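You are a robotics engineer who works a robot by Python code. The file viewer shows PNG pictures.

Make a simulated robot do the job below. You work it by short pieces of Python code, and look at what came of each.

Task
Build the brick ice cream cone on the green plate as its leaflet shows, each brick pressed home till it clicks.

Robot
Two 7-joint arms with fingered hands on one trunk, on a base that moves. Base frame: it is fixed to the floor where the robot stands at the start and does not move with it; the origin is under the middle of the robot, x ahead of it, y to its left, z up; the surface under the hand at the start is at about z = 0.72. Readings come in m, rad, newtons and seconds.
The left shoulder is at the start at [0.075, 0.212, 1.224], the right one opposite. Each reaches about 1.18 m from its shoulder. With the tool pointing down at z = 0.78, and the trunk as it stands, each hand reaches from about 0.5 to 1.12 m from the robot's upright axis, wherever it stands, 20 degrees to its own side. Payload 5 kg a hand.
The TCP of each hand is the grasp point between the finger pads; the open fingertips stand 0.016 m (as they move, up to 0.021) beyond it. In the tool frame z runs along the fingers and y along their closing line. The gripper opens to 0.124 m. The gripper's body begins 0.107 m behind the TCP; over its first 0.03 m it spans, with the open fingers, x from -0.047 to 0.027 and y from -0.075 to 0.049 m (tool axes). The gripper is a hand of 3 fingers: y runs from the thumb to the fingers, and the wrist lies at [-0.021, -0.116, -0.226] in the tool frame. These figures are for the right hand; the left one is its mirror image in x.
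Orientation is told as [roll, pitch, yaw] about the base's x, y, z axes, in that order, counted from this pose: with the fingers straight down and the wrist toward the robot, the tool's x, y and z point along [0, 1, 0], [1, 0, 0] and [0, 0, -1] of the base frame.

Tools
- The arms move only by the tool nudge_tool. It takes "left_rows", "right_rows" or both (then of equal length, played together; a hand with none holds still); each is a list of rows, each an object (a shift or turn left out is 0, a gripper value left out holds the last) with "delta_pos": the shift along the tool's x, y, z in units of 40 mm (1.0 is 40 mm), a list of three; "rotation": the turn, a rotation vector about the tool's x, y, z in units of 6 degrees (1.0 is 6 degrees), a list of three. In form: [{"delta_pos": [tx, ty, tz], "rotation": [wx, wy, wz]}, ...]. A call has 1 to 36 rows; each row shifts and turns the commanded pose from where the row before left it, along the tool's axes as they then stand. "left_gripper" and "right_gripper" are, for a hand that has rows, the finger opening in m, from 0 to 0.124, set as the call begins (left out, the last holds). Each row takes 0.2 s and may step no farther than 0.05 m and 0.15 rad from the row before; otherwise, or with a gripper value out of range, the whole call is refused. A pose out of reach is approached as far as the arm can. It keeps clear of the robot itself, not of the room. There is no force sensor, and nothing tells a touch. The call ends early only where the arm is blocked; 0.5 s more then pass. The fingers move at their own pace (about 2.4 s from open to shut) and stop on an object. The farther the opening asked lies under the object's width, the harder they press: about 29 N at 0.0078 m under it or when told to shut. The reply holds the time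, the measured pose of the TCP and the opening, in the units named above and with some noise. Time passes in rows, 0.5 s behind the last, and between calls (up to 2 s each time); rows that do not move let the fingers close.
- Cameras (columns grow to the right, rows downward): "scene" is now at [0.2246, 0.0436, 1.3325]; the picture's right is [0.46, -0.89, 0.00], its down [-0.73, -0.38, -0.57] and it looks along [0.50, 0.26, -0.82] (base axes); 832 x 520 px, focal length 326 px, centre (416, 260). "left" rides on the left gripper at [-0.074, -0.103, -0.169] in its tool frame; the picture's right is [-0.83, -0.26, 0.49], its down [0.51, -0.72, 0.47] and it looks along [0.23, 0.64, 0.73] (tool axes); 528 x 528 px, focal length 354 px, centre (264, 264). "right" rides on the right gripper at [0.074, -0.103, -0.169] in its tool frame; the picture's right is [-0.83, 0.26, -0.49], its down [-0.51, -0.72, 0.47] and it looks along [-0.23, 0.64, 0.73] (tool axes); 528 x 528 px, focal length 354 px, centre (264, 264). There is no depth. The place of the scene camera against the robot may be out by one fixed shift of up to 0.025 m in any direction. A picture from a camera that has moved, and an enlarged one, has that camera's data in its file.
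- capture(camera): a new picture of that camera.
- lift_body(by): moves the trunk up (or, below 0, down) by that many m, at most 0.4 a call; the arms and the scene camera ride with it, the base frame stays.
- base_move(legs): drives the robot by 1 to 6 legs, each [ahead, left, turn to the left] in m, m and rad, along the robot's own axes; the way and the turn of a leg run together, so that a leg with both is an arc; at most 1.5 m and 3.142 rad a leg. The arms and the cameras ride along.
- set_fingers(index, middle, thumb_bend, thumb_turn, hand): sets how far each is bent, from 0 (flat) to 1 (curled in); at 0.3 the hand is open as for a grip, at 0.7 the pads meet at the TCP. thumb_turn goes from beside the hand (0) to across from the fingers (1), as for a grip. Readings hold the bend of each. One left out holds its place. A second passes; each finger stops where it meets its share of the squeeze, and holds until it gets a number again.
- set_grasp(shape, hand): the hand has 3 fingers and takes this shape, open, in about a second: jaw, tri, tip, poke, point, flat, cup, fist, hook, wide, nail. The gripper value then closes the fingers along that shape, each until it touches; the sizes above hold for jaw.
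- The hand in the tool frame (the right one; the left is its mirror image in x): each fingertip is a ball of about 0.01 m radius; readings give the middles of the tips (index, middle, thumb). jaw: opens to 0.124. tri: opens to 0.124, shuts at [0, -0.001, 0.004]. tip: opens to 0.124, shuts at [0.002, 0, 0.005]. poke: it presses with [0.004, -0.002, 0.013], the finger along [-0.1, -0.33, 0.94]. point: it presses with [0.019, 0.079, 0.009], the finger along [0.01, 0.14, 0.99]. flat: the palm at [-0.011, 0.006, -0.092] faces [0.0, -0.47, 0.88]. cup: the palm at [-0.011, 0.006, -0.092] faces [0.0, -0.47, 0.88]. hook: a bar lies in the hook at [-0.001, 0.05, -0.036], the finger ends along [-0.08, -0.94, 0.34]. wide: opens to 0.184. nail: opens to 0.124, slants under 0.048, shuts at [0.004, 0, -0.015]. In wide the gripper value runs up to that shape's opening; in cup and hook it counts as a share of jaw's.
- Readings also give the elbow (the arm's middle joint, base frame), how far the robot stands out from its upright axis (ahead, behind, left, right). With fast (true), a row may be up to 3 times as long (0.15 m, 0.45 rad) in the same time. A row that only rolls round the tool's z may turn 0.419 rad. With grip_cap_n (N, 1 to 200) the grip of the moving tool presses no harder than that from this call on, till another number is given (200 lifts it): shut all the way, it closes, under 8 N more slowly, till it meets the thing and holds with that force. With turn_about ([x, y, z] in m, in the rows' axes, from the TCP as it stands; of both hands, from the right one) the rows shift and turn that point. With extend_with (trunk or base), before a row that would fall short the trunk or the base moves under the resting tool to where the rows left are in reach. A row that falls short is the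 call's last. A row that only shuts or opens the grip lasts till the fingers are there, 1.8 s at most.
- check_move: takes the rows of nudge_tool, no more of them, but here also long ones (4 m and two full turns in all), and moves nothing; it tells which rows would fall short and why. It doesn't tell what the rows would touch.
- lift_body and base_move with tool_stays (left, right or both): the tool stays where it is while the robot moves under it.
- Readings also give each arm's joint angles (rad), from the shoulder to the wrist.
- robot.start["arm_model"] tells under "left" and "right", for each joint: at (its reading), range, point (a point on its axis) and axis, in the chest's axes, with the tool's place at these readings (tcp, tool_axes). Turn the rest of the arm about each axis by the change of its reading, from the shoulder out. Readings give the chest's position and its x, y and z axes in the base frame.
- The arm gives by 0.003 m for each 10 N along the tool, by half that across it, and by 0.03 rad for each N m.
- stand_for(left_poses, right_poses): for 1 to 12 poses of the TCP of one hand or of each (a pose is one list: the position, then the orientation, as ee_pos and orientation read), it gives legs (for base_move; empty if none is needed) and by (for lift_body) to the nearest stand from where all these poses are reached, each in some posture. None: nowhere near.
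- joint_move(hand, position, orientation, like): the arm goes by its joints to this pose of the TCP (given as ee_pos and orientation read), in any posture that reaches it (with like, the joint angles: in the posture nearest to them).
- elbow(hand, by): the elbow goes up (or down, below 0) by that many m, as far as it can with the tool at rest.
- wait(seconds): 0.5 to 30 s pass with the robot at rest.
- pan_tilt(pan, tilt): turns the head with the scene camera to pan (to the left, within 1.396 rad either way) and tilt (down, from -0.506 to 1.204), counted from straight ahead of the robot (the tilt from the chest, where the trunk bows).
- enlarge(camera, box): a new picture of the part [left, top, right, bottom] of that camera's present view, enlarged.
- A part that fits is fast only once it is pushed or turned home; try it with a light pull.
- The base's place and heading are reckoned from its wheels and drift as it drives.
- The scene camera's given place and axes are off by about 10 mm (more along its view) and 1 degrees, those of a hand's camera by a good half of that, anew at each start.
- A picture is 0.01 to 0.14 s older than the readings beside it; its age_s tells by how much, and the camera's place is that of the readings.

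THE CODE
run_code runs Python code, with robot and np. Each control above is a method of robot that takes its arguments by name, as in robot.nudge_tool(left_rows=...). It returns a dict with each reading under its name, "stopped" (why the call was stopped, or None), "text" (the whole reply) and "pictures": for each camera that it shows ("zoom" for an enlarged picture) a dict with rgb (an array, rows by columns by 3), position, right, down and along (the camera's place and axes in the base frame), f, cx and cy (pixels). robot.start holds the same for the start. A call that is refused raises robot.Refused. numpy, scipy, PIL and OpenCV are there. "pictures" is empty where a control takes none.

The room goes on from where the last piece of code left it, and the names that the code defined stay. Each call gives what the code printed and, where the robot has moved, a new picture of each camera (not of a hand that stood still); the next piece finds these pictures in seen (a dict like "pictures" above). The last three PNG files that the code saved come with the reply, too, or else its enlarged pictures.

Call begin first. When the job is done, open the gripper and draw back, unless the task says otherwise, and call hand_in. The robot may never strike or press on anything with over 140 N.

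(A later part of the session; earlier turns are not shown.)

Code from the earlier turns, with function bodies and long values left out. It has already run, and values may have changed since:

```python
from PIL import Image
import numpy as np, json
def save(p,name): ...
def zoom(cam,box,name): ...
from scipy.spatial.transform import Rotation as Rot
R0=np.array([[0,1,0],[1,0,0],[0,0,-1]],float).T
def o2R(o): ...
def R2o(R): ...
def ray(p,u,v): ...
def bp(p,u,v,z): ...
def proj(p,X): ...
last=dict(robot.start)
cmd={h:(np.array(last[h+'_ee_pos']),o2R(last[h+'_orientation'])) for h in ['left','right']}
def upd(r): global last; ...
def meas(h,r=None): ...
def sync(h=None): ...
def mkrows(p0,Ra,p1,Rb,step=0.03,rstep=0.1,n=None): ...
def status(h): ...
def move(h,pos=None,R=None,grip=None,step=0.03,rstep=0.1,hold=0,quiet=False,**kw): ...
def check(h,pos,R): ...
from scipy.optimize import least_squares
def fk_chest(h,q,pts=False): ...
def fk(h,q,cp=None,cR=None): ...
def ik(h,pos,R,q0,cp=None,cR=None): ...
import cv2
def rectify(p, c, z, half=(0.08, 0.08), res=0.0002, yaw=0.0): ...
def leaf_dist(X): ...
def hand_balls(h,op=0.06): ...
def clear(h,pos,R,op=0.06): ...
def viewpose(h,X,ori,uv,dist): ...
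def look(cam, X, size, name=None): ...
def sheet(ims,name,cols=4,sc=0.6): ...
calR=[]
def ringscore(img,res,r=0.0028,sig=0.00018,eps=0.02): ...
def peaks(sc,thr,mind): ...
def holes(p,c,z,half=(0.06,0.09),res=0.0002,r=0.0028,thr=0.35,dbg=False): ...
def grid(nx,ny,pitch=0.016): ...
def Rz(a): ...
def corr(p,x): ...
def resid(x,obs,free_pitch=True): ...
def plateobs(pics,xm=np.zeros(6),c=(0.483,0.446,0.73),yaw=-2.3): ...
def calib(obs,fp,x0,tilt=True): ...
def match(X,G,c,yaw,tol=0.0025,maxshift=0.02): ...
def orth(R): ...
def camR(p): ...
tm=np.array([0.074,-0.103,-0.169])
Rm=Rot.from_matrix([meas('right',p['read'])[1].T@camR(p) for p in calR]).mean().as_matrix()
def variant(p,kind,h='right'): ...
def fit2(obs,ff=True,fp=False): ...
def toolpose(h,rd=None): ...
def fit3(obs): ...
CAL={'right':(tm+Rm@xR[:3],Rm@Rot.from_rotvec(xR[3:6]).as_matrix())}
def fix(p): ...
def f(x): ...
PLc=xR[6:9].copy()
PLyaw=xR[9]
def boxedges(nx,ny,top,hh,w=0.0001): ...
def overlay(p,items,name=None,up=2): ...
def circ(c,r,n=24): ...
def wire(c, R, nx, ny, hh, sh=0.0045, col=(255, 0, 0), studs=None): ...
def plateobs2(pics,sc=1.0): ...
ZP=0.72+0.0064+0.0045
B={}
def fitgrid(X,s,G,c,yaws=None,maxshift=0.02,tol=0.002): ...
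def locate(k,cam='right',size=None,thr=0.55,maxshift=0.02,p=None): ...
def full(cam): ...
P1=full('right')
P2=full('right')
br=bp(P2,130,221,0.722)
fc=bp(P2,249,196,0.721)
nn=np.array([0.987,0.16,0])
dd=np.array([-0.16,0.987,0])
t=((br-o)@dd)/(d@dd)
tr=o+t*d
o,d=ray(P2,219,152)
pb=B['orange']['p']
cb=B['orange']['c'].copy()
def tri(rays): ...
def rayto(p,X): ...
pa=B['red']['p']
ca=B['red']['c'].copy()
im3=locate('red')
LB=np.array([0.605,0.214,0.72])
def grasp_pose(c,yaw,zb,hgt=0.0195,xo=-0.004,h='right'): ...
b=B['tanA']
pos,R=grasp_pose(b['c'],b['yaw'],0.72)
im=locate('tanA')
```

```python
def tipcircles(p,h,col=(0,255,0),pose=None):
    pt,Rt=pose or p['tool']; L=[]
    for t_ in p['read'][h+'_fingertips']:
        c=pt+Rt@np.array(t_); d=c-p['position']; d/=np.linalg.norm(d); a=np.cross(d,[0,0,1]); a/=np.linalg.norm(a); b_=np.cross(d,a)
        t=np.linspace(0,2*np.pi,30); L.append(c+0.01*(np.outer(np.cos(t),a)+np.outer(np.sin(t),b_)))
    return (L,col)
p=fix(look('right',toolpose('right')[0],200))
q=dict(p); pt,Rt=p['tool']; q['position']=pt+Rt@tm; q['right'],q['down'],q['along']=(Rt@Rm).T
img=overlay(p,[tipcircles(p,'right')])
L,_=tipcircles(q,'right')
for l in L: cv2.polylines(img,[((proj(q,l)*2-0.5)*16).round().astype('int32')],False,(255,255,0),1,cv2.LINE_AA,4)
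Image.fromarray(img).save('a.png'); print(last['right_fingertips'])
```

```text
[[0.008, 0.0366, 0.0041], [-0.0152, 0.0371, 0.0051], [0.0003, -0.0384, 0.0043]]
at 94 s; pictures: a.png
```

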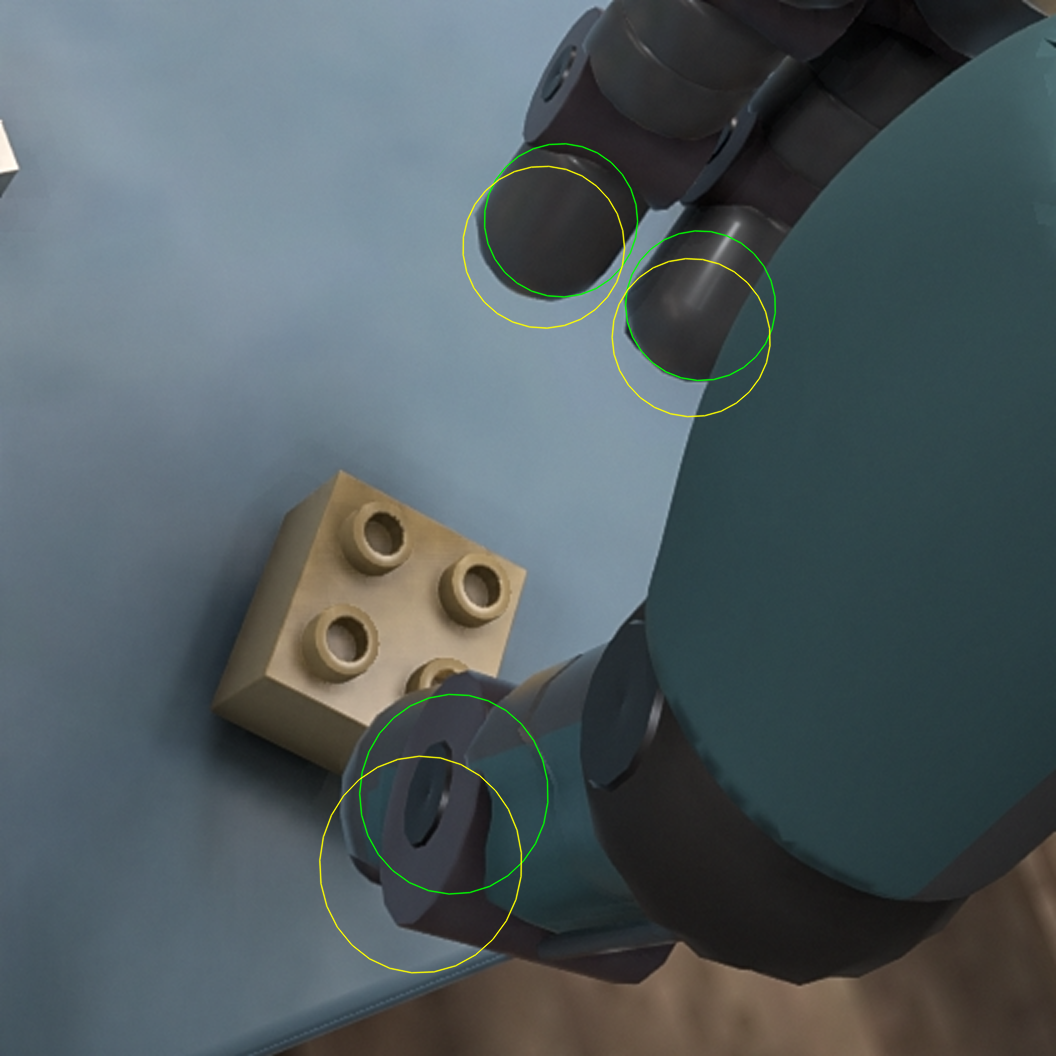

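```python
from scipy.spatial import ConvexHull
SH=0.0045; BH=0.0192; PH=0.0064; HR=0.00287
def poly_model(V,studs,H):
    V=np.array(V,float); hull=ConvexHull(V); planes=[]
    for eq in hull.equations:
        if not any(np.allclose(eq,e,atol=1e-7) for e in planes): planes.append(eq)
    on=np.array([np.abs(V@e[:3]+e[3])<1e-7 for e in planes]); E=[]
    for i in range(len(V)):
        for j in range(i):
            f=np.nonzero(on[:,i]&on[:,j])[0]
            if len(f)==2: E.append((V[i],V[j],planes[f[0]][:3],planes[f[1]][:3]))
    return dict(E=E,studs=np.array(studs,float)+[0,0,H+SH],H=H,planes=np.array(planes),V=V)
def box_model(nx,ny,H):
    a,b=nx*0.008-0.0001,ny*0.008-0.0001
    return poly_model([(sx*a,sy*b,z) for sx in(-1,1) for sy in(-1,1) for z in(0,H)],grid(nx,ny),H)
def slope_model(lip=0.0034):   # origin: bottom centre; slope falls toward -y
    a=0.0159
    return poly_model([(sx*a,y,z) for sx in(-1,1) for y,z in[(a,0),(a,BH),(0,BH),(-a,lip),(-a,0)]],[(-0.008,0.008,0),(0.008,0.008,0)],BH)
def round_model():
    t=np.arange(24)*2*np.pi/24
    m=poly_model([(0.0078*np.cos(a),0.0078*np.sin(a),z) for a in t for z in(0,BH)],[(0,0,0)],BH); m['round']=True; return m
MOD={'22':box_model(2,2,BH),'23':box_model(2,3,BH),'24':box_model(2,4,BH),'p26':box_model(2,6,PH),'p22':box_model(2,2,PH),'S':slope_model(),'r':round_model(),'base':box_model(4,8,0.005)}
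def occluded(P,cam,m):
    # P, cam in the model frame
    d=cam-P; d/=np.linalg.norm(d,axis=1,keepdims=True); occ=np.zeros(len(P),bool)
    for t in np.arange(0.0008,0.016,0.0008):
        Q=P+d*t; inz=(Q[:,2]>m['H'])&(Q[:,2]<m['H']+SH-0.0001)
        if inz.any(): occ|=inz&(np.linalg.norm(Q[:,None,:2]-m['studs'][None,:,:2],axis=2).min(1)<0.0052)
    return occ
def hidden_by(Pw,camw,m,c,R,grow=0.0003):
    # convex body (+ studs) of another piece hides world points Pw
    P=(Pw-c)@R; cam=(camw-c)@R; d=cam-P; t0=np.zeros(len(P)); t1=np.ones(len(P))
    for e in m['planes']:
        a=P@e[:3]+e[3]-grow; b=d@e[:3]
        with np.errstate(divide='ignore',invalid='ignore'): t=-a/b
        t0=np.where(b<0,np.maximum(t0,t),t0); t1=np.where(b>0,np.minimum(t1,t),t1)
    occ=t0<t1
    for zz in (0.001,0.0025,0.0044):
        t=(m['H']+zz-P[:,2])/d[:,2]; Q=P+d*t[:,None]
        occ|=(t>0)&(np.linalg.norm(Q[:,None,:2]-m['studs'][None,:,:2],axis=2).min(1)<0.0051)
    return occ
def samples(m,cam,ds=0.0008,bottom=True,edges=True):
    P=[];T=[];K=[]
    if edges:
      for a,b,n1,n2 in m['E']:
        v1,v2=(cam-a)@n1>0.004,(cam-a)@n2>0.004
        if not(v1 or v2): continue
        vert=abs(a[2]-b[2])>1e-4
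        if m.get('round') and vert and v1==v2: continue
        if not bottom and a[2]<1e-6 and b[2]<1e-6: continue
        L=np.linalg.norm(b-a); n=max(1,int(L/ds)); mg=0.3 if m.get('round') and not vert else min(0.4,0.001/L)
        for t in np.linspace(mg,1-mg,n): P.append(a+(b-a)*t);T.append((b-a)/L);K.append(0)
    if P:
        P=np.array(P);occ=occluded(P,cam,m); P=list(P[~occ]);T=list(np.array(T)[~occ]);K=[0]*len(P)
    for s in m['studs']:
        for a in np.arange(28)*2*np.pi/28:
            P.append(s+HR*np.array([np.cos(a),np.sin(a),0]));T.append(np.array([-np.sin(a),np.cos(a),0]));K.append(1)
    return np.array(P),np.array(T),np.array(K)
def prep(p):
    if 'lab' not in p or p.get('labid')!=id(p['rgb']):
        g=np.log(np.asarray(p['rgb']).astype('float32')+12); p['lab']=cv2.GaussianBlur(g,(0,0),0.8); p['labid']=id(p['rgb'])
    return p['lab']
def fingermask(p,h,Pw):
    # points hidden by the fingertips of hand h (spheres), rough
    rd=p['read']; pt,Rt=toolpose(h,rd); occ=np.zeros(len(Pw),bool); d=p['position']-Pw; L=np.linalg.norm(d,axis=1); d=d/L[:,None]
    for i,t_ in enumerate(rd[h+'_fingertips']):
        t_=np.array(t_); sg=-1 if i==2 else 1
        for o,r in (((0,0,0),0.0098),((0,sg*0.006,-0.009),0.011),((0,sg*0.012,-0.018),0.0125),((0,sg*0.017,-0.03),0.014)):
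            c=pt+Rt@(t_+o); t=((c-Pw)*d).sum(1); occ|=(t>0)&(np.linalg.norm(Pw+d*t[:,None]-c,axis=1)<r)
    return occ
def refine(ps,m,c,R,dof='xyzrpw',wins=(1.2,0.8,0.5,0.35,0.3),bottom=True,edges=True,others=(),hand=None,prior=None):
    if isinstance(ps,dict): ps=[ps]
    c=np.array(c,float); R=R.copy(); idx=['xyzrpw'.index(k) for k in dof]; piv=np.array([0,0,m['H']])
    for win in wins:
        data=[]
        for p in ps:
            lab=prep(p); Hh,W=lab.shape[:2]
            P,T,K=samples(m,(p['position']-c)@R,bottom=bottom,edges=edges); Pw=P@R.T+c
            ok=np.ones(len(P),bool)
            for (m2,c2,R2) in others: ok&=~hidden_by(Pw,p['position'],m2,c2,R2)
            if hand: ok&=~fingermask(p,hand,Pw)
            uv=proj(p,Pw); tv=proj(p,Pw+T@R.T*1e-4)-uv; tv/=np.linalg.norm(tv,axis=1,keepdims=True); nv=np.stack([tv[:,1],-tv[:,0]],1)
            sc=p['f']/np.linalg.norm(c-p['position'])/1000  # px per mm
            w=max(2.0,win*sc); ts=np.arange(-np.ceil(w)-2,np.ceil(w)+2.01,0.5)
            ok&=(uv[:,0]>w+4)&(uv[:,0]<W-w-4)&(uv[:,1]>w+4)&(uv[:,1]<Hh-w-4)
            P,K,uv,tv,nv=P[ok],K[ok],uv[ok],tv[ok],nv[ok]
            if len(P)==0: continue
            prof=0
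            for a in(-1.5,0,1.5):
                Q=(uv[:,None]+nv[:,None]*ts[None,:,None]+tv[:,None]*a-0.5).astype('float32')
                prof=prof+cv2.remap(lab,Q[...,0],Q[...,1],cv2.INTER_LINEAR)/3
            g=np.linalg.norm(prof[:,3:-1]-prof[:,1:-3],axis=2); tt=ts[2:-2]
            gw=g*np.exp(-0.5*(tt/(w*1.2))**2); k=gw[:,1:-1].argmax(1)+1; ar=np.arange(len(k))
            g0,g1,g2=g[ar,k-1],g[ar,k],g[ar,k+1]; good=(g1>=g0)&(g1>=g2)&(g1>0.02)
            t=tt[k]+0.5*np.clip(0.5*(g0-g2)/(g0-2*g1+g2-1e-9),-0.5,0.5)
            data.append((p,P[good],(uv+nv*t[:,None])[good],nv[good],sc,np.minimum(1,g1[good]/0.08),len(P)))
        def pose(x):
            v=np.zeros(6); v[idx]=x; dR=Rot.from_rotvec(v[3:]/20).as_matrix(); Rn=dR@R
            return c+R@piv+v[:3]/1000-Rn@piv,Rn
        def res(x):
            cc,Rn=pose(x); out=[((proj(p,P@Rn.T+cc)-U)*N).sum(1)/sc*np.sqrt(wt) for p,P,U,N,sc,wt,_ in data]
            out.append(x*0.003)
            return np.concatenate(out)
        s=least_squares(res,np.zeros(len(idx)),loss='cauchy',f_scale=max(0.07,win*0.25)); c,R=pose(s.x)
    r=s.fun[:-len(idx)]; inl=np.abs(r)<0.15
    J=s.jac; cov=np.linalg.inv(J.T@J)*max(r[inl].std(),0.03)**2*4
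    info=dict(n=sum(d[6] for d in data),inl=int(inl.sum()),rms=float(r[inl].std()),sd=np.sqrt(np.diag(cov)))
    return c,R,info
def mwire(p,m,c,R,col=(255,0,0)):
    cam=(p['position']-c)@R; L=[]
    for a,b,n1,n2 in m['E']:
        v1,v2=(cam-a)@n1>0,(cam-a)@n2>0
        if (v1 or v2) and not(m.get('round') and abs(a[2]-b[2])>1e-4 and v1==v2): L.append(np.array([a,b])@R.T+c)
    L+=[circ(s,HR)@R.T+c for s in m['studs']]
    return (L,col)
def pstr(c,R,info=None):
    e=np.degrees(Rot.from_matrix(R).as_euler('xyz'))
    return 'c %s rpy %s'%((np.array(c)*1000).round(2),e.round(2))+('' if info is None else ' inl %d/%d rms %.3f sd %s'%(info['inl'],info['n'],info['rms'],info['sd'].round(2)))
b=B['tanA']; c0=np.r_[b['c'][:2],0.72]
for dof in ['xyw','xyzw','xyzrpw']:
    c,R,info=refine(b['p'],MOD['22'],c0,Rz(b['yaw']),dof,hand='right'); print(dof,pstr(c,R,info))
overlay(b['p'],[mwire(b['p'],MOD['22'],c,R)],'a.png')
for k,mm in [('white22','22'),('white24','24'),('tanB','22'),('pink23','23'),('tan24','24')]:
    b=B[k]; c,R,info=refine(b['p'],MOD[mm],np.r_[b['c'][:2],0.72],Rz(b['yaw'])); print(k,pstr(c,R,info))
```

```text
xyw c [422.64 269.17 720.  ] rpy [  0.     0.   -30.83] inl 99/340 rms 0.073 sd [0.03 0.04 0.06]
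xyzw c [424.44 266.2  714.61] rpy [  0.     0.   -29.95] inl 231/343 rms 0.069 sd [0.07 0.13 0.23 0.03]
xyzrpw c [424.28 266.26 714.78] rpy [ -0.39   0.31 -30.06] inl 251/343 rms 0.051 sd [0.03 0.07 0.14 0.03 0.03 0.02]
white22 c [502.43 334.73 716.5 ] rpy [-0.41 -0.06 14.68] inl 321/415 rms 0.048 sd [0.03 0.02 0.1  0.02 0.02 0.01]
white24 c [783.92 156.32 716.05] rpy [  0.53  -0.61 -74.89] inl 433/647 rms 0.059 sd [0.04 0.01 0.12 0.02 0.03 0.01]
tanB c [627.6  -82.42 716.41] rpy [-0.2   0.81 81.68] inl 261/353 rms 0.052 sd [0.06 0.02 0.14 0.05 0.02 0.03]
pink23 c [438.44 624.18 719.26] rpy [ 6.10e-01  3.00e-02 -3.69e+01] inl 402/531 rms 0.056 sd [0.05 0.03 0.14 0.03 0.03 0.01]
tan24 c [500.87 152.55 713.79] rpy [ 1.000e-02 -5.200e-01  3.019e+01] inl 441/575 rms 0.069 sd [0.02 0.06 0.14 0.03 0.03 0.01]
at 94 s; pictures: a.png
```

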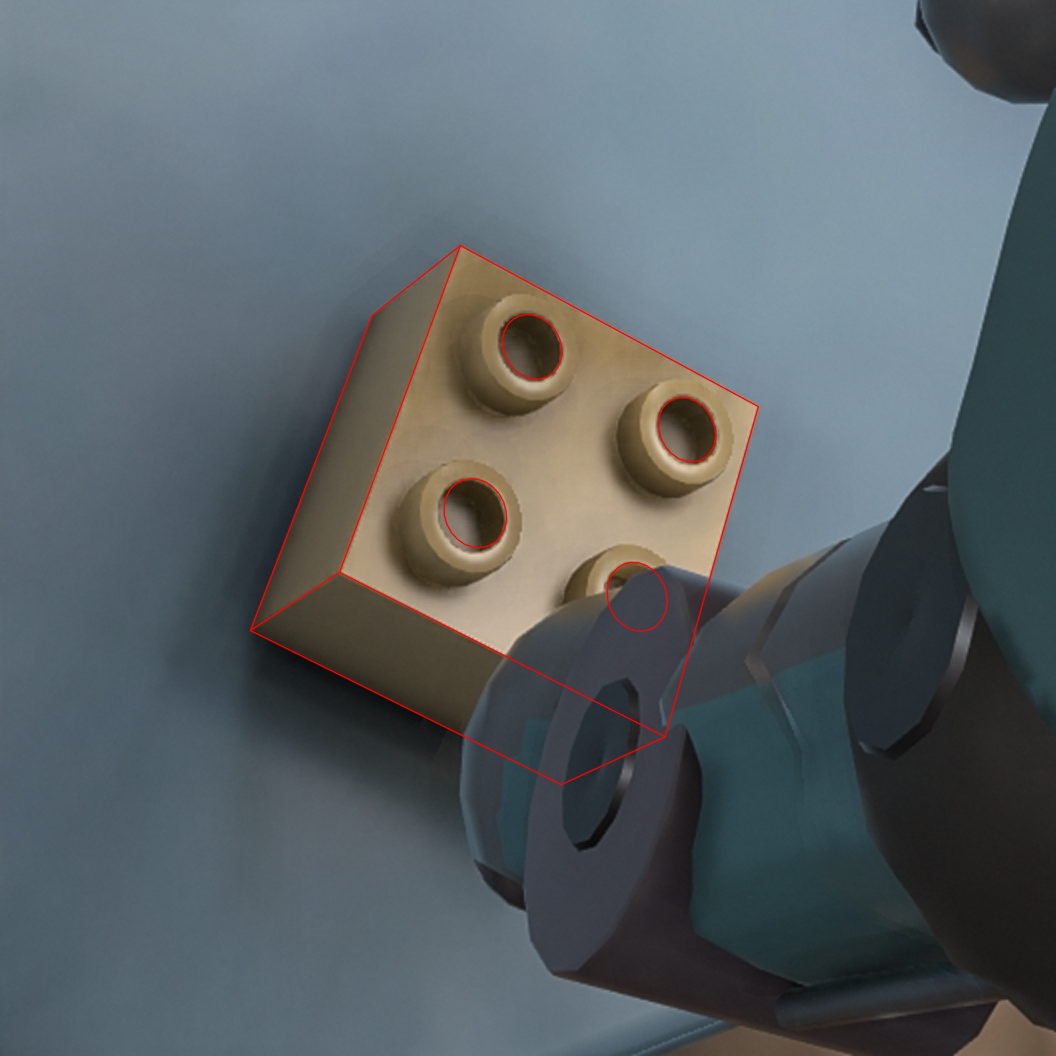

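```python
def dimfit(p,nx,ny,H0,c,R,hand=None):
    global SH,HR
    dims=np.array([0.0001,H0,0.0045,0.00287])
    sv=(SH,HR)
    lab=prep(p)
    for it,win in enumerate((0.6,0.45,0.35,0.3,0.3)):
        SH,HR=dims[2],dims[3]; a,b=nx*0.008-dims[0],ny*0.008-dims[0]
        m=poly_model([(sx*a,sy*b,z) for sx in(-1,1) for sy in(-1,1) for z in(0,dims[1])],grid(nx,ny),dims[1])
        P,T,K=samples(m,(p['position']-c)@R); Pw=P@R.T+c
        uv=proj(p,Pw); tv=proj(p,Pw+T@R.T*1e-4)-uv; tv/=np.linalg.norm(tv,axis=1,keepdims=True); nv=np.stack([tv[:,1],-tv[:,0]],1)
        sc=p['f']/np.linalg.norm(c-p['position'])/1000; w=max(2.0,win*sc); ts=np.arange(-np.ceil(w)-2,np.ceil(w)+2.01,0.5)
        prof=0
        for a_ in(-1.5,0,1.5):
            Q=(uv[:,None]+nv[:,None]*ts[None,:,None]+tv[:,None]*a_-0.5).astype('float32'); prof=prof+cv2.remap(lab,Q[...,0],Q[...,1],cv2.INTER_LINEAR)/3
        g=np.linalg.norm(prof[:,3:-1]-prof[:,1:-3],axis=2); tt=ts[2:-2]
        k=(g*np.exp(-0.5*(tt/(w*1.2))**2))[:,1:-1].argmax(1)+1; ar=np.arange(len(k)); g0,g1,g2=g[ar,k-1],g[ar,k],g[ar,k+1]; good=(g1>=g0)&(g1>=g2)&(g1>0.02)
        if hand: good&=~fingermask(p,hand,Pw)
        U=uv+nv*(tt[k]+0.5*np.clip(0.5*(g0-g2)/(g0-2*g1+g2-1e-9),-0.5,0.5))[:,None]
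        P,K,U,N=P[good],K[good],U[good],nv[good]
        st=m['studs'][np.linalg.norm(P[:,None,:2]-m['studs'][None,:,:2],axis=2).argmin(1)]
        def res(x):
            d=dims+x[6:]/1000; Q=P*np.array([(nx*0.008-d[0])/a,(ny*0.008-d[0])/b,d[1]/dims[1]])
            Qh=st+(P-st)*d[3]/dims[3]; Qh[:,2]=d[1]+d[2]; Q=np.where(K[:,None]==1,Qh,Q)
            return np.r_[((proj(p,Q@(Rot.from_rotvec(x[3:6]/20).as_matrix()@R).T+c+x[:3]/1000)-U)*N).sum(1)/sc,x*0.003]
        s=least_squares(res,np.zeros(10),loss='cauchy',f_scale=0.1); x=s.x
        c=c+x[:3]/1000; R=Rot.from_rotvec(x[3:6]/20).as_matrix()@R; dims=dims+x[6:]/1000
    SH,HR=sv
    return c,R,dims,s.fun[np.abs(s.fun)<0.15].std()
for k,mm in [('tanA','22'),('white22','22'),('white24','24'),('tanB','22'),('pink23','23'),('tan24','24'),('orange','p26'),('wplate','p22')]:
    b=B[k]; c,R,info=refine(b['p'],MOD[mm],np.r_[b['c'][:2],0.72],Rz(b['yaw']),hand='right' if k=='tanA' else None)
    c,R,d,rms=dimfit(b['p'],b['nx'],b['ny'],MOD[mm]['H'],c,R,'right' if k=='tanA' else None); print(k,pstr(c,R),(d*1000).round(2),round(rms,3))
for i in (0,3,7,8,9):
    p=fix(calR[i]); c,R,info=refine(p,MOD['base'],PLc-[0,0,0.0095],Rz(PLyaw)); c,R,d,rms=dimfit(p,4,8,0.005,c,R); print('base',pstr(c,R),(d*1000).round(2),round(rms,3))
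```

```text
tanA c [423.73 267.71 717.39] rpy [ -0.52  -0.14 -29.99] [ 0.34 19.35  4.03  2.97] 0.045
white22 c [501.93 335.   717.98] rpy [-0.76 -0.43 14.68] [ 0.26 19.97  4.1   2.95] 0.03
white24 c [783.42 156.33 717.88] rpy [  0.19  -0.45 -74.91] [ 0.19 18.64  4.16  2.94] 0.042
tanB c [626.01 -81.94 720.47] rpy [1.000e-02 4.500e-01 8.177e+01] [ 0.28 18.78  4.01  2.99] 0.047
pink23 c [437.53 623.59 721.79] rpy [  0.41   0.08 -36.91] [ 0.25 19.12  4.01  2.93] 0.033
tan24 c [500.6  151.39 716.39] rpy [-0.37 -0.28 30.04] [ 0.24 19.02  4.08  2.93] 0.04
orange c [868.52 302.2  719.66] rpy [-0.42 -0.32 16.91] [0.4  5.93 4.39 2.77] 0.04
wplate c [491.32 -21.   678.16] rpy [ -0.78  -3.54 -22.65] [-0.55 28.77 20.26  2.93] 0.051
base c [480.69 449.6  717.97] rpy [-0.75 -0.4  -2.87] [0.38 6.47 4.31 2.92] 0.054
base c [480.97 449.2  717.45] rpy [-0.36  0.15 -2.78] [0.36 6.68 4.23 2.93] 0.057
base c [481.26 449.62 718.89] rpy [-0.25 -0.39 -2.88] [0.42 6.02 4.34 2.81] 0.052
base c [481.34 449.06 719.23] rpy [-0.14 -0.36 -2.94] [0.31 5.77 4.45 2.62] 0.056
base c [480.97 449.27 718.39] rpy [-0.27  0.08 -2.97] [0.38 6.46 4.21 2.92] 0.054
at 94 s; pictures: none, as the robot has not moved
```

```python
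SH=0.00415; HR=0.00294; MG=0.00025
def box_model(nx,ny,H,mg=MG):
    a,b=nx*0.008-mg,ny*0.008-mg
    return poly_model([(sx*a,sy*b,z) for sx in(-1,1) for sy in(-1,1) for z in(0,H)],grid(nx,ny),H)
def slope_model(lip=0.0034):
    a=0.016-MG
    return poly_model([(sx*a,y,z) for sx in(-1,1) for y,z in[(a,0),(a,BH),(0,BH),(-a,lip),(-a,0)]],[(-0.008,0.008,0),(0.008,0.008,0)],BH)
MOD={'22':box_model(2,2,BH),'23':box_model(2,3,BH),'24':box_model(2,4,BH),'p26':box_model(2,6,PH),'p22':box_model(2,2,PH),'S':slope_model(),'r':round_model(),'base':box_model(4,8,PH,0.0003)}
for k,mm in dict(pink23='23',white22='22',tanA='22',tan24='24',wplate='p22',pinkS='S',brownS='S',tanB='22',brown23='23',red='r',white24='24',orange='p26').items(): B[k]['m']=MOD[mm]
def yawof(R): return np.arctan2(R[1,0],R[0,0])
def goto_fk(h,pos,R,**kw):
    # move so that the joint-based tool pose becomes (pos,R)
    pt,Rt=toolpose(h); return move(h,cmd[h][0]+(pos-pt),(R@Rt.T)@cmd[h][1],**kw)
b=B['tanA']; c,R,info=refine(b['p'],b['m'],np.r_[b['c'][:2],0.72],Rz(b['yaw']),'xyzw',hand='right'); print(pstr(c,R,info))
pos,Rg=grasp_pose(c,yawof(R),c[2],0.019)
goto_fk('right',pos+[0,0,0.02],Rg,step=0.015)
p=fix(look('right',c+[0,0,0.015],110)); c2,R2,info=refine(p,b['m'],c,R,'xyzw',hand='right'); print(pstr(c2,R2,info))
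pos,Rg=grasp_pose(c2,yawof(R2),c2[2],0.019)
goto_fk('right',pos,Rg,step=0.008,hold=1)
p=fix(look('right',c+[0,0,0.015],130)); c3,R3,info=refine(p,b['m'],c2,R2,'xyzw',hand='right'); print(pstr(c3,R3,info))
pt,Rt=p['tool']; print('in tool',(Rt.T@(c3-pt)*1000).round(2))
overlay(p,[mwire(p,b['m'],c3,R3),tipcircles(p,'right')],'a.png')
```

```text
c [423.98 267.32 716.56] rpy [  0.     0.   -29.92] inl 263/343 rms 0.066 sd [0.04 0.1  0.18 0.02]
right t=94.6 pos [0.4263 0.269  0.7563] ori(deg) [ -0.06  -0.11 -29.79] open 0.0542 | err mm [ 0.2 -2.1  1.2] deg [-0.18 -0.08  0.34] stopped None
c [424.72 267.55 717.72] rpy [  0.     0.   -29.97] inl 270/387 rms 0.055 sd [0.03 0.07 0.12 0.02]
right t=95.8 pos [0.4237 0.2702 0.736 ] ori(deg) [ -0.17  -0.11 -30.25] open 0.054 | err mm [-1.7 -1.5 -0.3] deg [-0.36 -0.04  0.07] stopped None
c [424.67 266.8  716.8 ] rpy [  0.     0.   -29.83] inl 218/410 rms 0.061 sd [0.06 0.11 0.17 0.02]
in tool [-3.16  1.83 17.83]
at 96 s; pictures: scene, right, a.png
```

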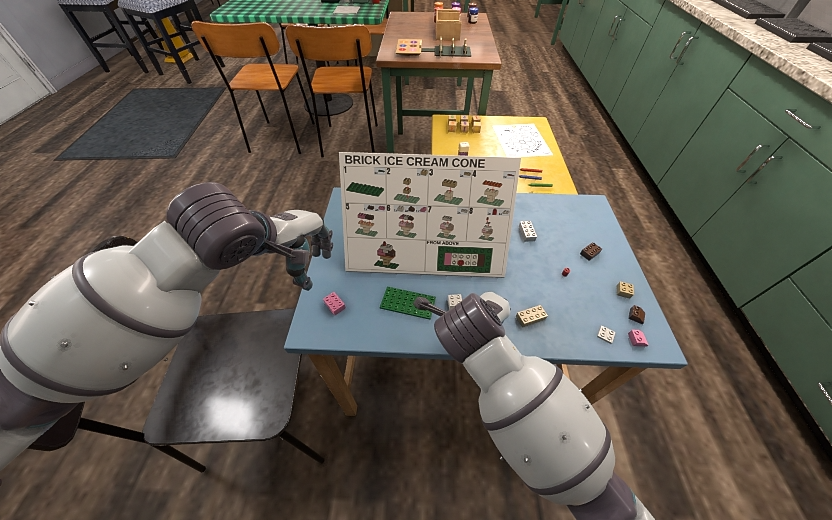

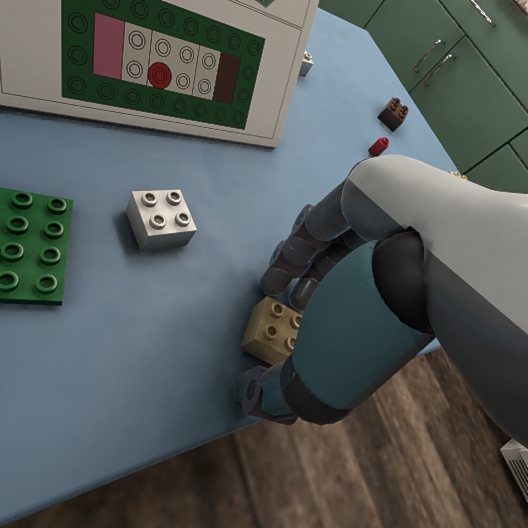

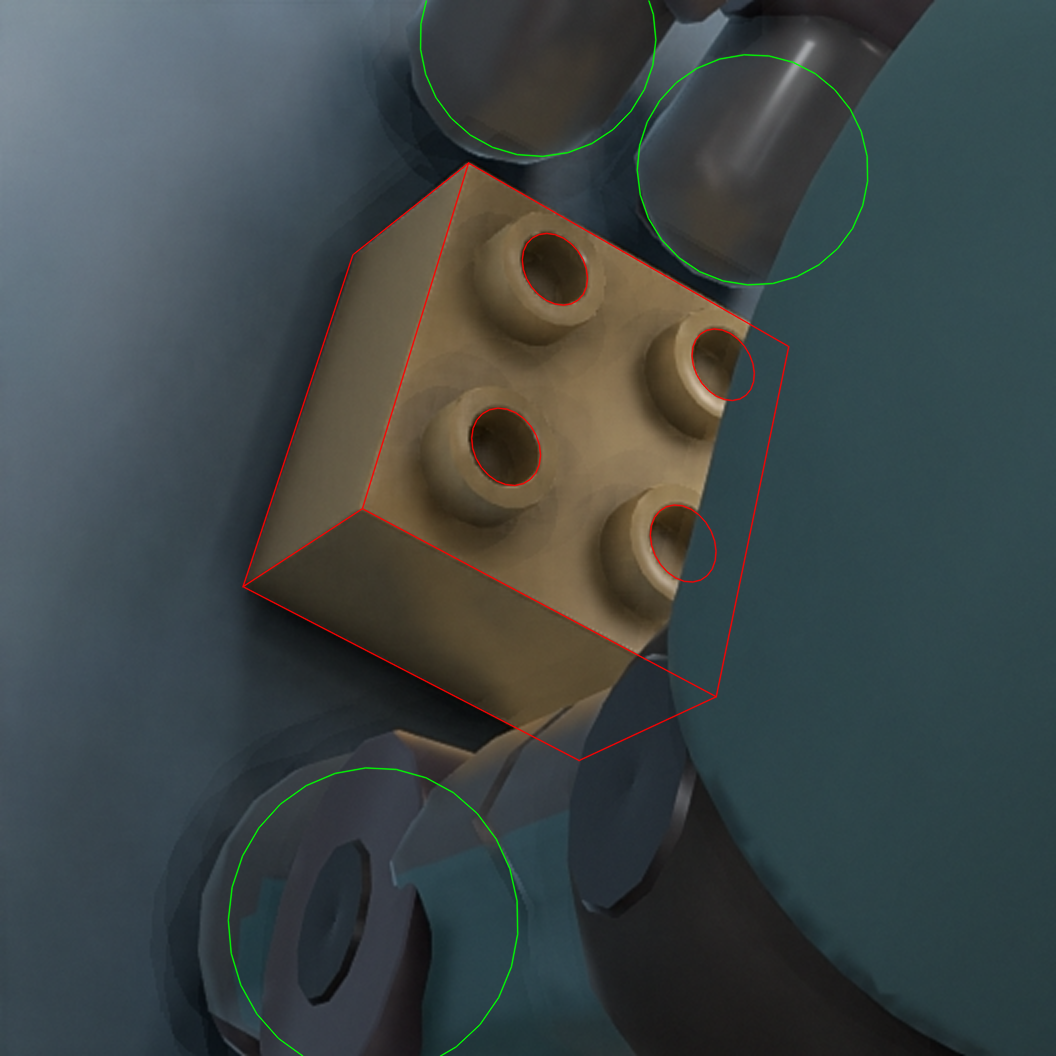

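```python
pos,Rg=grasp_pose(c3,yawof(R3),c3[2],0.019)
goto_fk('right',pos,Rg,hold=1); print((toolpose('right')[0]-pos)*1000)
move('right',grip=0.02,hold=3); print(last['right_fingertips'],last['right_bend'])
p=fix(look('right',c+[0,0,0.015],130)); c4,R4,info=refine(p,b['m'],c3,R3,'xyzrpw',hand='right',wins=(2,1.2,0.8,0.5,0.35,0.3)); print(pstr(c4,R4,info))
pt,Rt=p['tool']; HELD=(Rt.T@(c4-pt),Rt.T@R4); print('in tool',(HELD[0]*1000).round(2))
move('right',cmd['right'][0]+[0,0,0.05],step=0.012,hold=1); print(last['right_fingertips'],last['right_bend'])
def heldworld(h='right'):
    pt,Rt=toolpose(h); return pt+Rt@HELD[0],Rt@HELD[1]
def inhand(m,name=None,h='right',size=130,wins=(1.5,1.0,0.7,0.5,0.35,0.3),**kw):
    global HELD
    c,R=heldworld(h); p=fix(look(h,c+R@[0,0,m['H']*0.7],size)); c,R,info=refine(p,m,c,R,hand=h,wins=wins,**kw); pt,Rt=p['tool']; HELD=(Rt.T@(c-pt),Rt.T@R)
    print('in hand',pstr(HELD[0],R0@HELD[1],info))
    if name: overlay(p,[mwire(p,m,c,R)],name)
    return p
p=inhand(b['m'],'a.png')
```

```text
right t=96.5 pos [0.4266 0.2696 0.7383] ori(deg) [  0.23   0.23 -29.68] open 0.0543 | err mm [-0.8 -1.9  0.8] deg [-0.03  0.03  0.21] stopped None
[-0.05606744  1.41172094  0.39970391]
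right t=98.6 pos [0.4267 0.2697 0.7385] ori(deg) [  0.29   0.23 -29.74] open 0.0246 | err mm [-0.7 -1.8  1. ] deg [0.02 0.   0.16] stopped None
[[0.0088, 0.0222, 0.0053], [-0.0148, 0.0218, 0.0046], [-0.0007, -0.0232, 0.0031]] [0.62, 0.62, 0.61, 1.0]
c [424.22 267.85 718.39] rpy [ -0.14   0.3  -29.37] inl 189/316 rms 0.041 sd [0.06 0.11 0.16 0.02 0.03 0.02]
in tool [-4.39 -1.   18.18]
right t=100.0 pos [0.4277 0.271  0.788 ] ori(deg) [  0.29   0.23 -29.74] open 0.0256 | err mm [ 0.3 -0.5  0.5] deg [0.02 0.   0.16] stopped None
[[0.0088, 0.0222, 0.0053], [-0.016, 0.0227, 0.0041], [-0.0007, -0.0232, 0.0031]] [0.62, 0.62, 0.61, 1.0]
in hand c [-4.65 -0.77 18.55] rpy [-0.48  0.03 -0.01] inl 175/314 rms 0.045 sd [0.06 0.11 0.17 0.03 0.04 0.02]
at 100 s; pictures: scene, right, a.png
```

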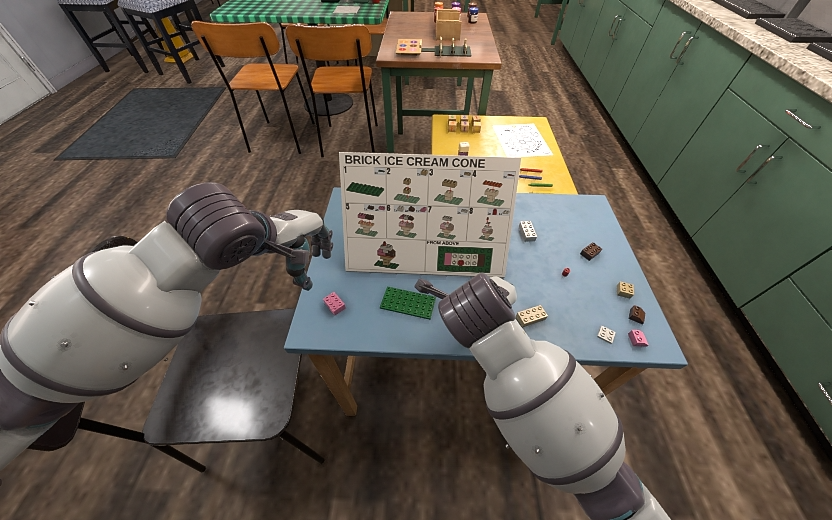

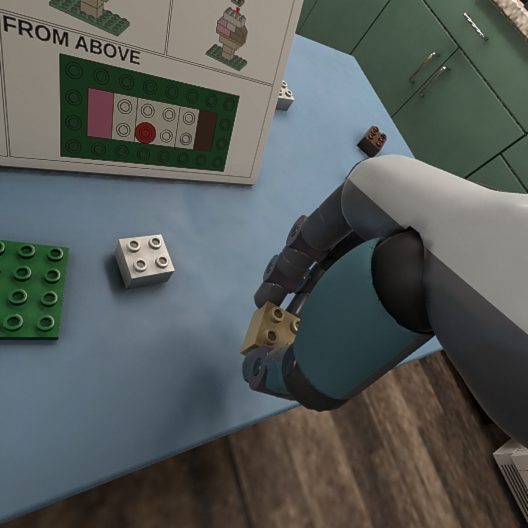

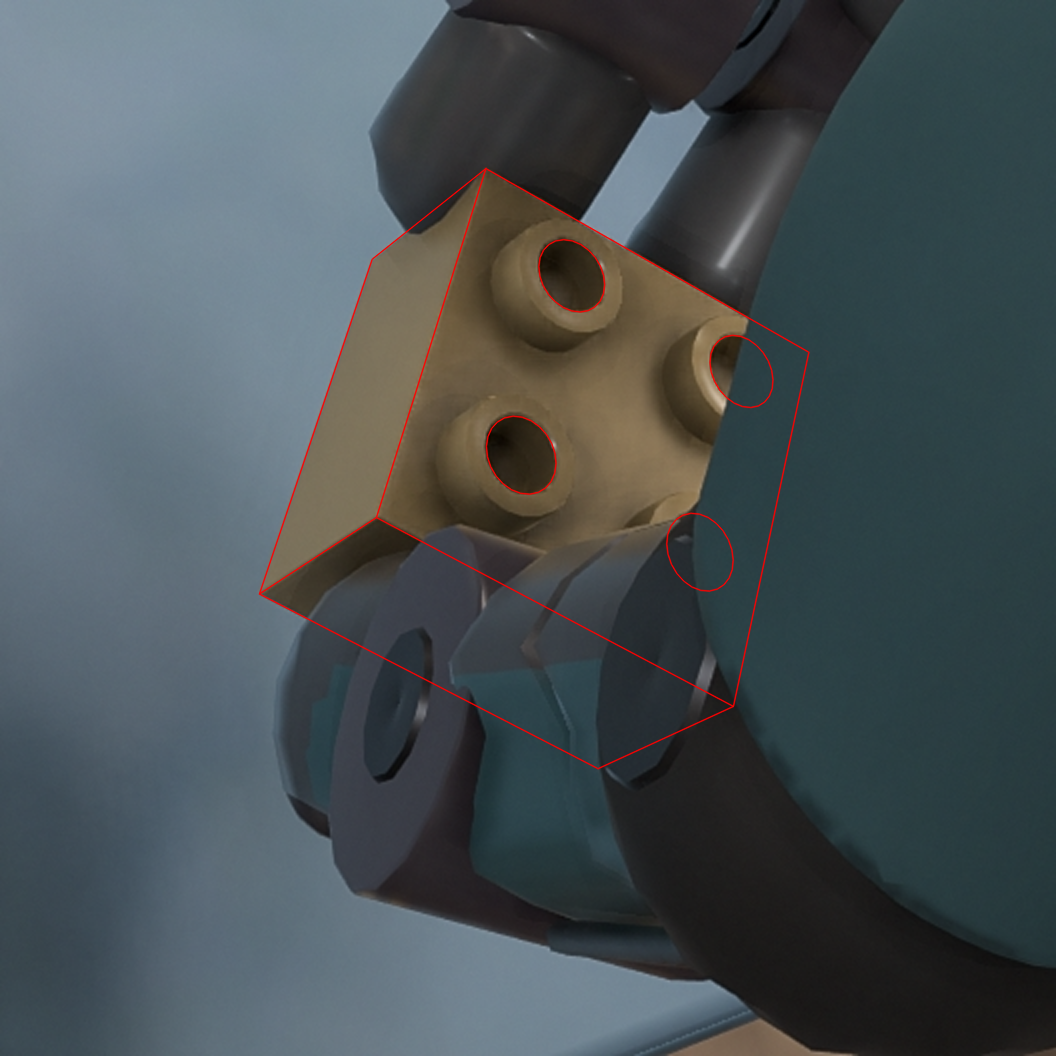

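```python
def side_search(h,X,az,el,dist,nbest=6,q0=None,avoid=None):
    X=np.array(X); cp_=X+dist*np.array([np.cos(np.radians(el))*np.cos(np.radians(az)),np.cos(np.radians(el))*np.sin(np.radians(az)),np.sin(np.radians(el))])
    t,Rc=CAL[h]; out=[]
    for ro in range(-40,41,10):
      for pi in range(-60,11,10):
        for ya in range(-90,91,10):
            R=o2R(np.radians([ro,pi,ya])); d=(R@Rc).T@(X-cp_)
            if d[2]<0.1: continue
            u,v=264+354*d[0]/d[2],264+354*d[1]/d[2]
            if h=='right': u=528-u
            if not(345<u<460 and 70<v<455): continue
            pos=cp_-R@t; cl,zmin=clear(h,pos,R,0.03)
            if cl<0.04 or zmin<0.765 or np.linalg.norm((pos-X)[:2])<0.16: continue
            out.append((abs(ro)+abs(pi)*0.5+abs(ya)*0.5,(ro,pi,ya),pos,R,(u,v),cl,zmin))
    out.sort(key=lambda a:a[0]); res=[]
    for o in out[:25]:
        q,e,mg=ik(h,o[2],o[3],np.array(last[h+'_joint angles']))
        if e<0.05 and mg>0.15:
            res.append(o); print(o[1],o[2].round(3),np.round(o[4]),'leaf %.3f zmin %.3f mg %.2f'%(o[5],o[6],mg),'elbow',fk(h,q)[2][3].round(2))
            if len(res)>=nbest: break
    return res
TG=np.array([0.481,0.449,0.745])
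for az,el in [(115,22),(130,22),(130,28)]:
    print(az,el); rs=side_search('left',TG,az,el,0.36,4)
```

```text
115 22
(0, -40, -60) [0.497 0.636 0.818] [411. 280.] leaf 0.064 zmin 0.788 mg 0.88 elbow [-0.04  0.83  0.93]
(-10, -40, -50) [0.497 0.641 0.81 ] [419. 287.] leaf 0.057 zmin 0.780 mg 0.91 elbow [-0.05  0.82  0.92]
(0, -50, -60) [0.501 0.63  0.85 ] [451. 341.] leaf 0.080 zmin 0.818 mg 0.82 elbow [-0.04  0.79  0.9 ]
(0, -40, -70) [0.474 0.611 0.818] [356. 309.] leaf 0.089 zmin 0.788 mg 0.70 elbow [-0.02  0.87  0.97]
130 22
(0, -40, -40) [0.453 0.65  0.818] [442. 265.] leaf 0.099 zmin 0.788 mg 0.67 elbow [-0.07  0.98  1.12]
(-10, -40, -30) [0.451 0.655 0.81 ] [452. 277.] leaf 0.095 zmin 0.780 mg 0.70 elbow [-0.08  0.97  1.11]
(0, -40, -50) [0.441 0.619 0.818] [383. 294.] leaf 0.113 zmin 0.788 mg 0.70 elbow [-0.04  0.98  1.13]
(10, -30, -40) [0.454 0.685 0.802] [453. 169.] leaf 0.097 zmin 0.775 mg 0.60 elbow [-0.14  0.92  1.02]
130 28
(0, -20, -30) [0.443 0.687 0.795] [451. 159.] leaf 0.101 zmin 0.772 mg 0.57 elbow [-0.09  0.97  1.11]
(0, -20, -40) [0.439 0.658 0.795] [389. 188.] leaf 0.094 zmin 0.772 mg 0.60 elbow [-0.08  0.96  1.08]
(0, -30, -40) [0.453 0.647 0.823] [424. 244.] leaf 0.098 zmin 0.796 mg 0.61 elbow [-0.12  0.91  1.  ]
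(10, -10, -40) [0.437 0.696 0.788] [389.  93.] leaf 0.104 zmin 0.768 mg 0.54 elbow [-0.09  0.95  1.07]
at 100 s; pictures: none, as the robot has not moved
```

```python
move('left',[0.46,0.635,0.82],[0,-40,-50],grip=0.02); print(last['left_elbow'])
BASE=[PLc-[0,0,PH+SH],Rz(PLyaw)]
def tool_for(c,R):
    Rt=R@HELD[1].T; return c-Rt@HELD[0],Rt
tgt=BASE[0]+[0,0,PH]
pos,Rt=tool_for(tgt+[0,0,0.05],BASE[1])
goto_fk('right',pos,Rt,hold=1)
p=fix(look('right',BASE[0]+[0,0,0.01],230)); hc,hR=heldworld()
c,R,info=refine(p,MOD['base'],BASE[0],BASE[1],hand='right',others=[(b['m'],hc,hR)],wins=(2.5,1.5,1,0.6,0.4,0.3)); print(pstr(c,R,info)); BASE=[c,R]
overlay(p,[mwire(p,MOD['base'],c,R),mwire(p,b['m'],hc,hR,(0,255,255))],'a.png')
pl=fix(look('left',TG+[0,0,0.02],150,'b.png'))
```

```text
left t=103.0 pos [0.4602 0.637  0.8208] ori(deg) [  0.11 -40.16 -50.25] open 0.0209 | err mm [0.2 2.  0.8] deg [-0.07 -0.17 -0.17] stopped None
[-0.1128, 0.8808, 0.9735]
right t=105.1 pos [0.4811 0.4503 0.7941] ori(deg) [ 0.46 -0.06 -2.69] open 0.0256 | err mm [-0.1 -3.2  1.2] deg [ 0.03 -0.03  0.13] stopped None
c [479.74 448.   718.76] rpy [-0.36 -0.15 -2.74] inl 874/1208 rms 0.061 sd [0.02 0.02 0.05 0.02 0.02 0.01]
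at 105 s; pictures: scene, right, left, a.png, b.png
```

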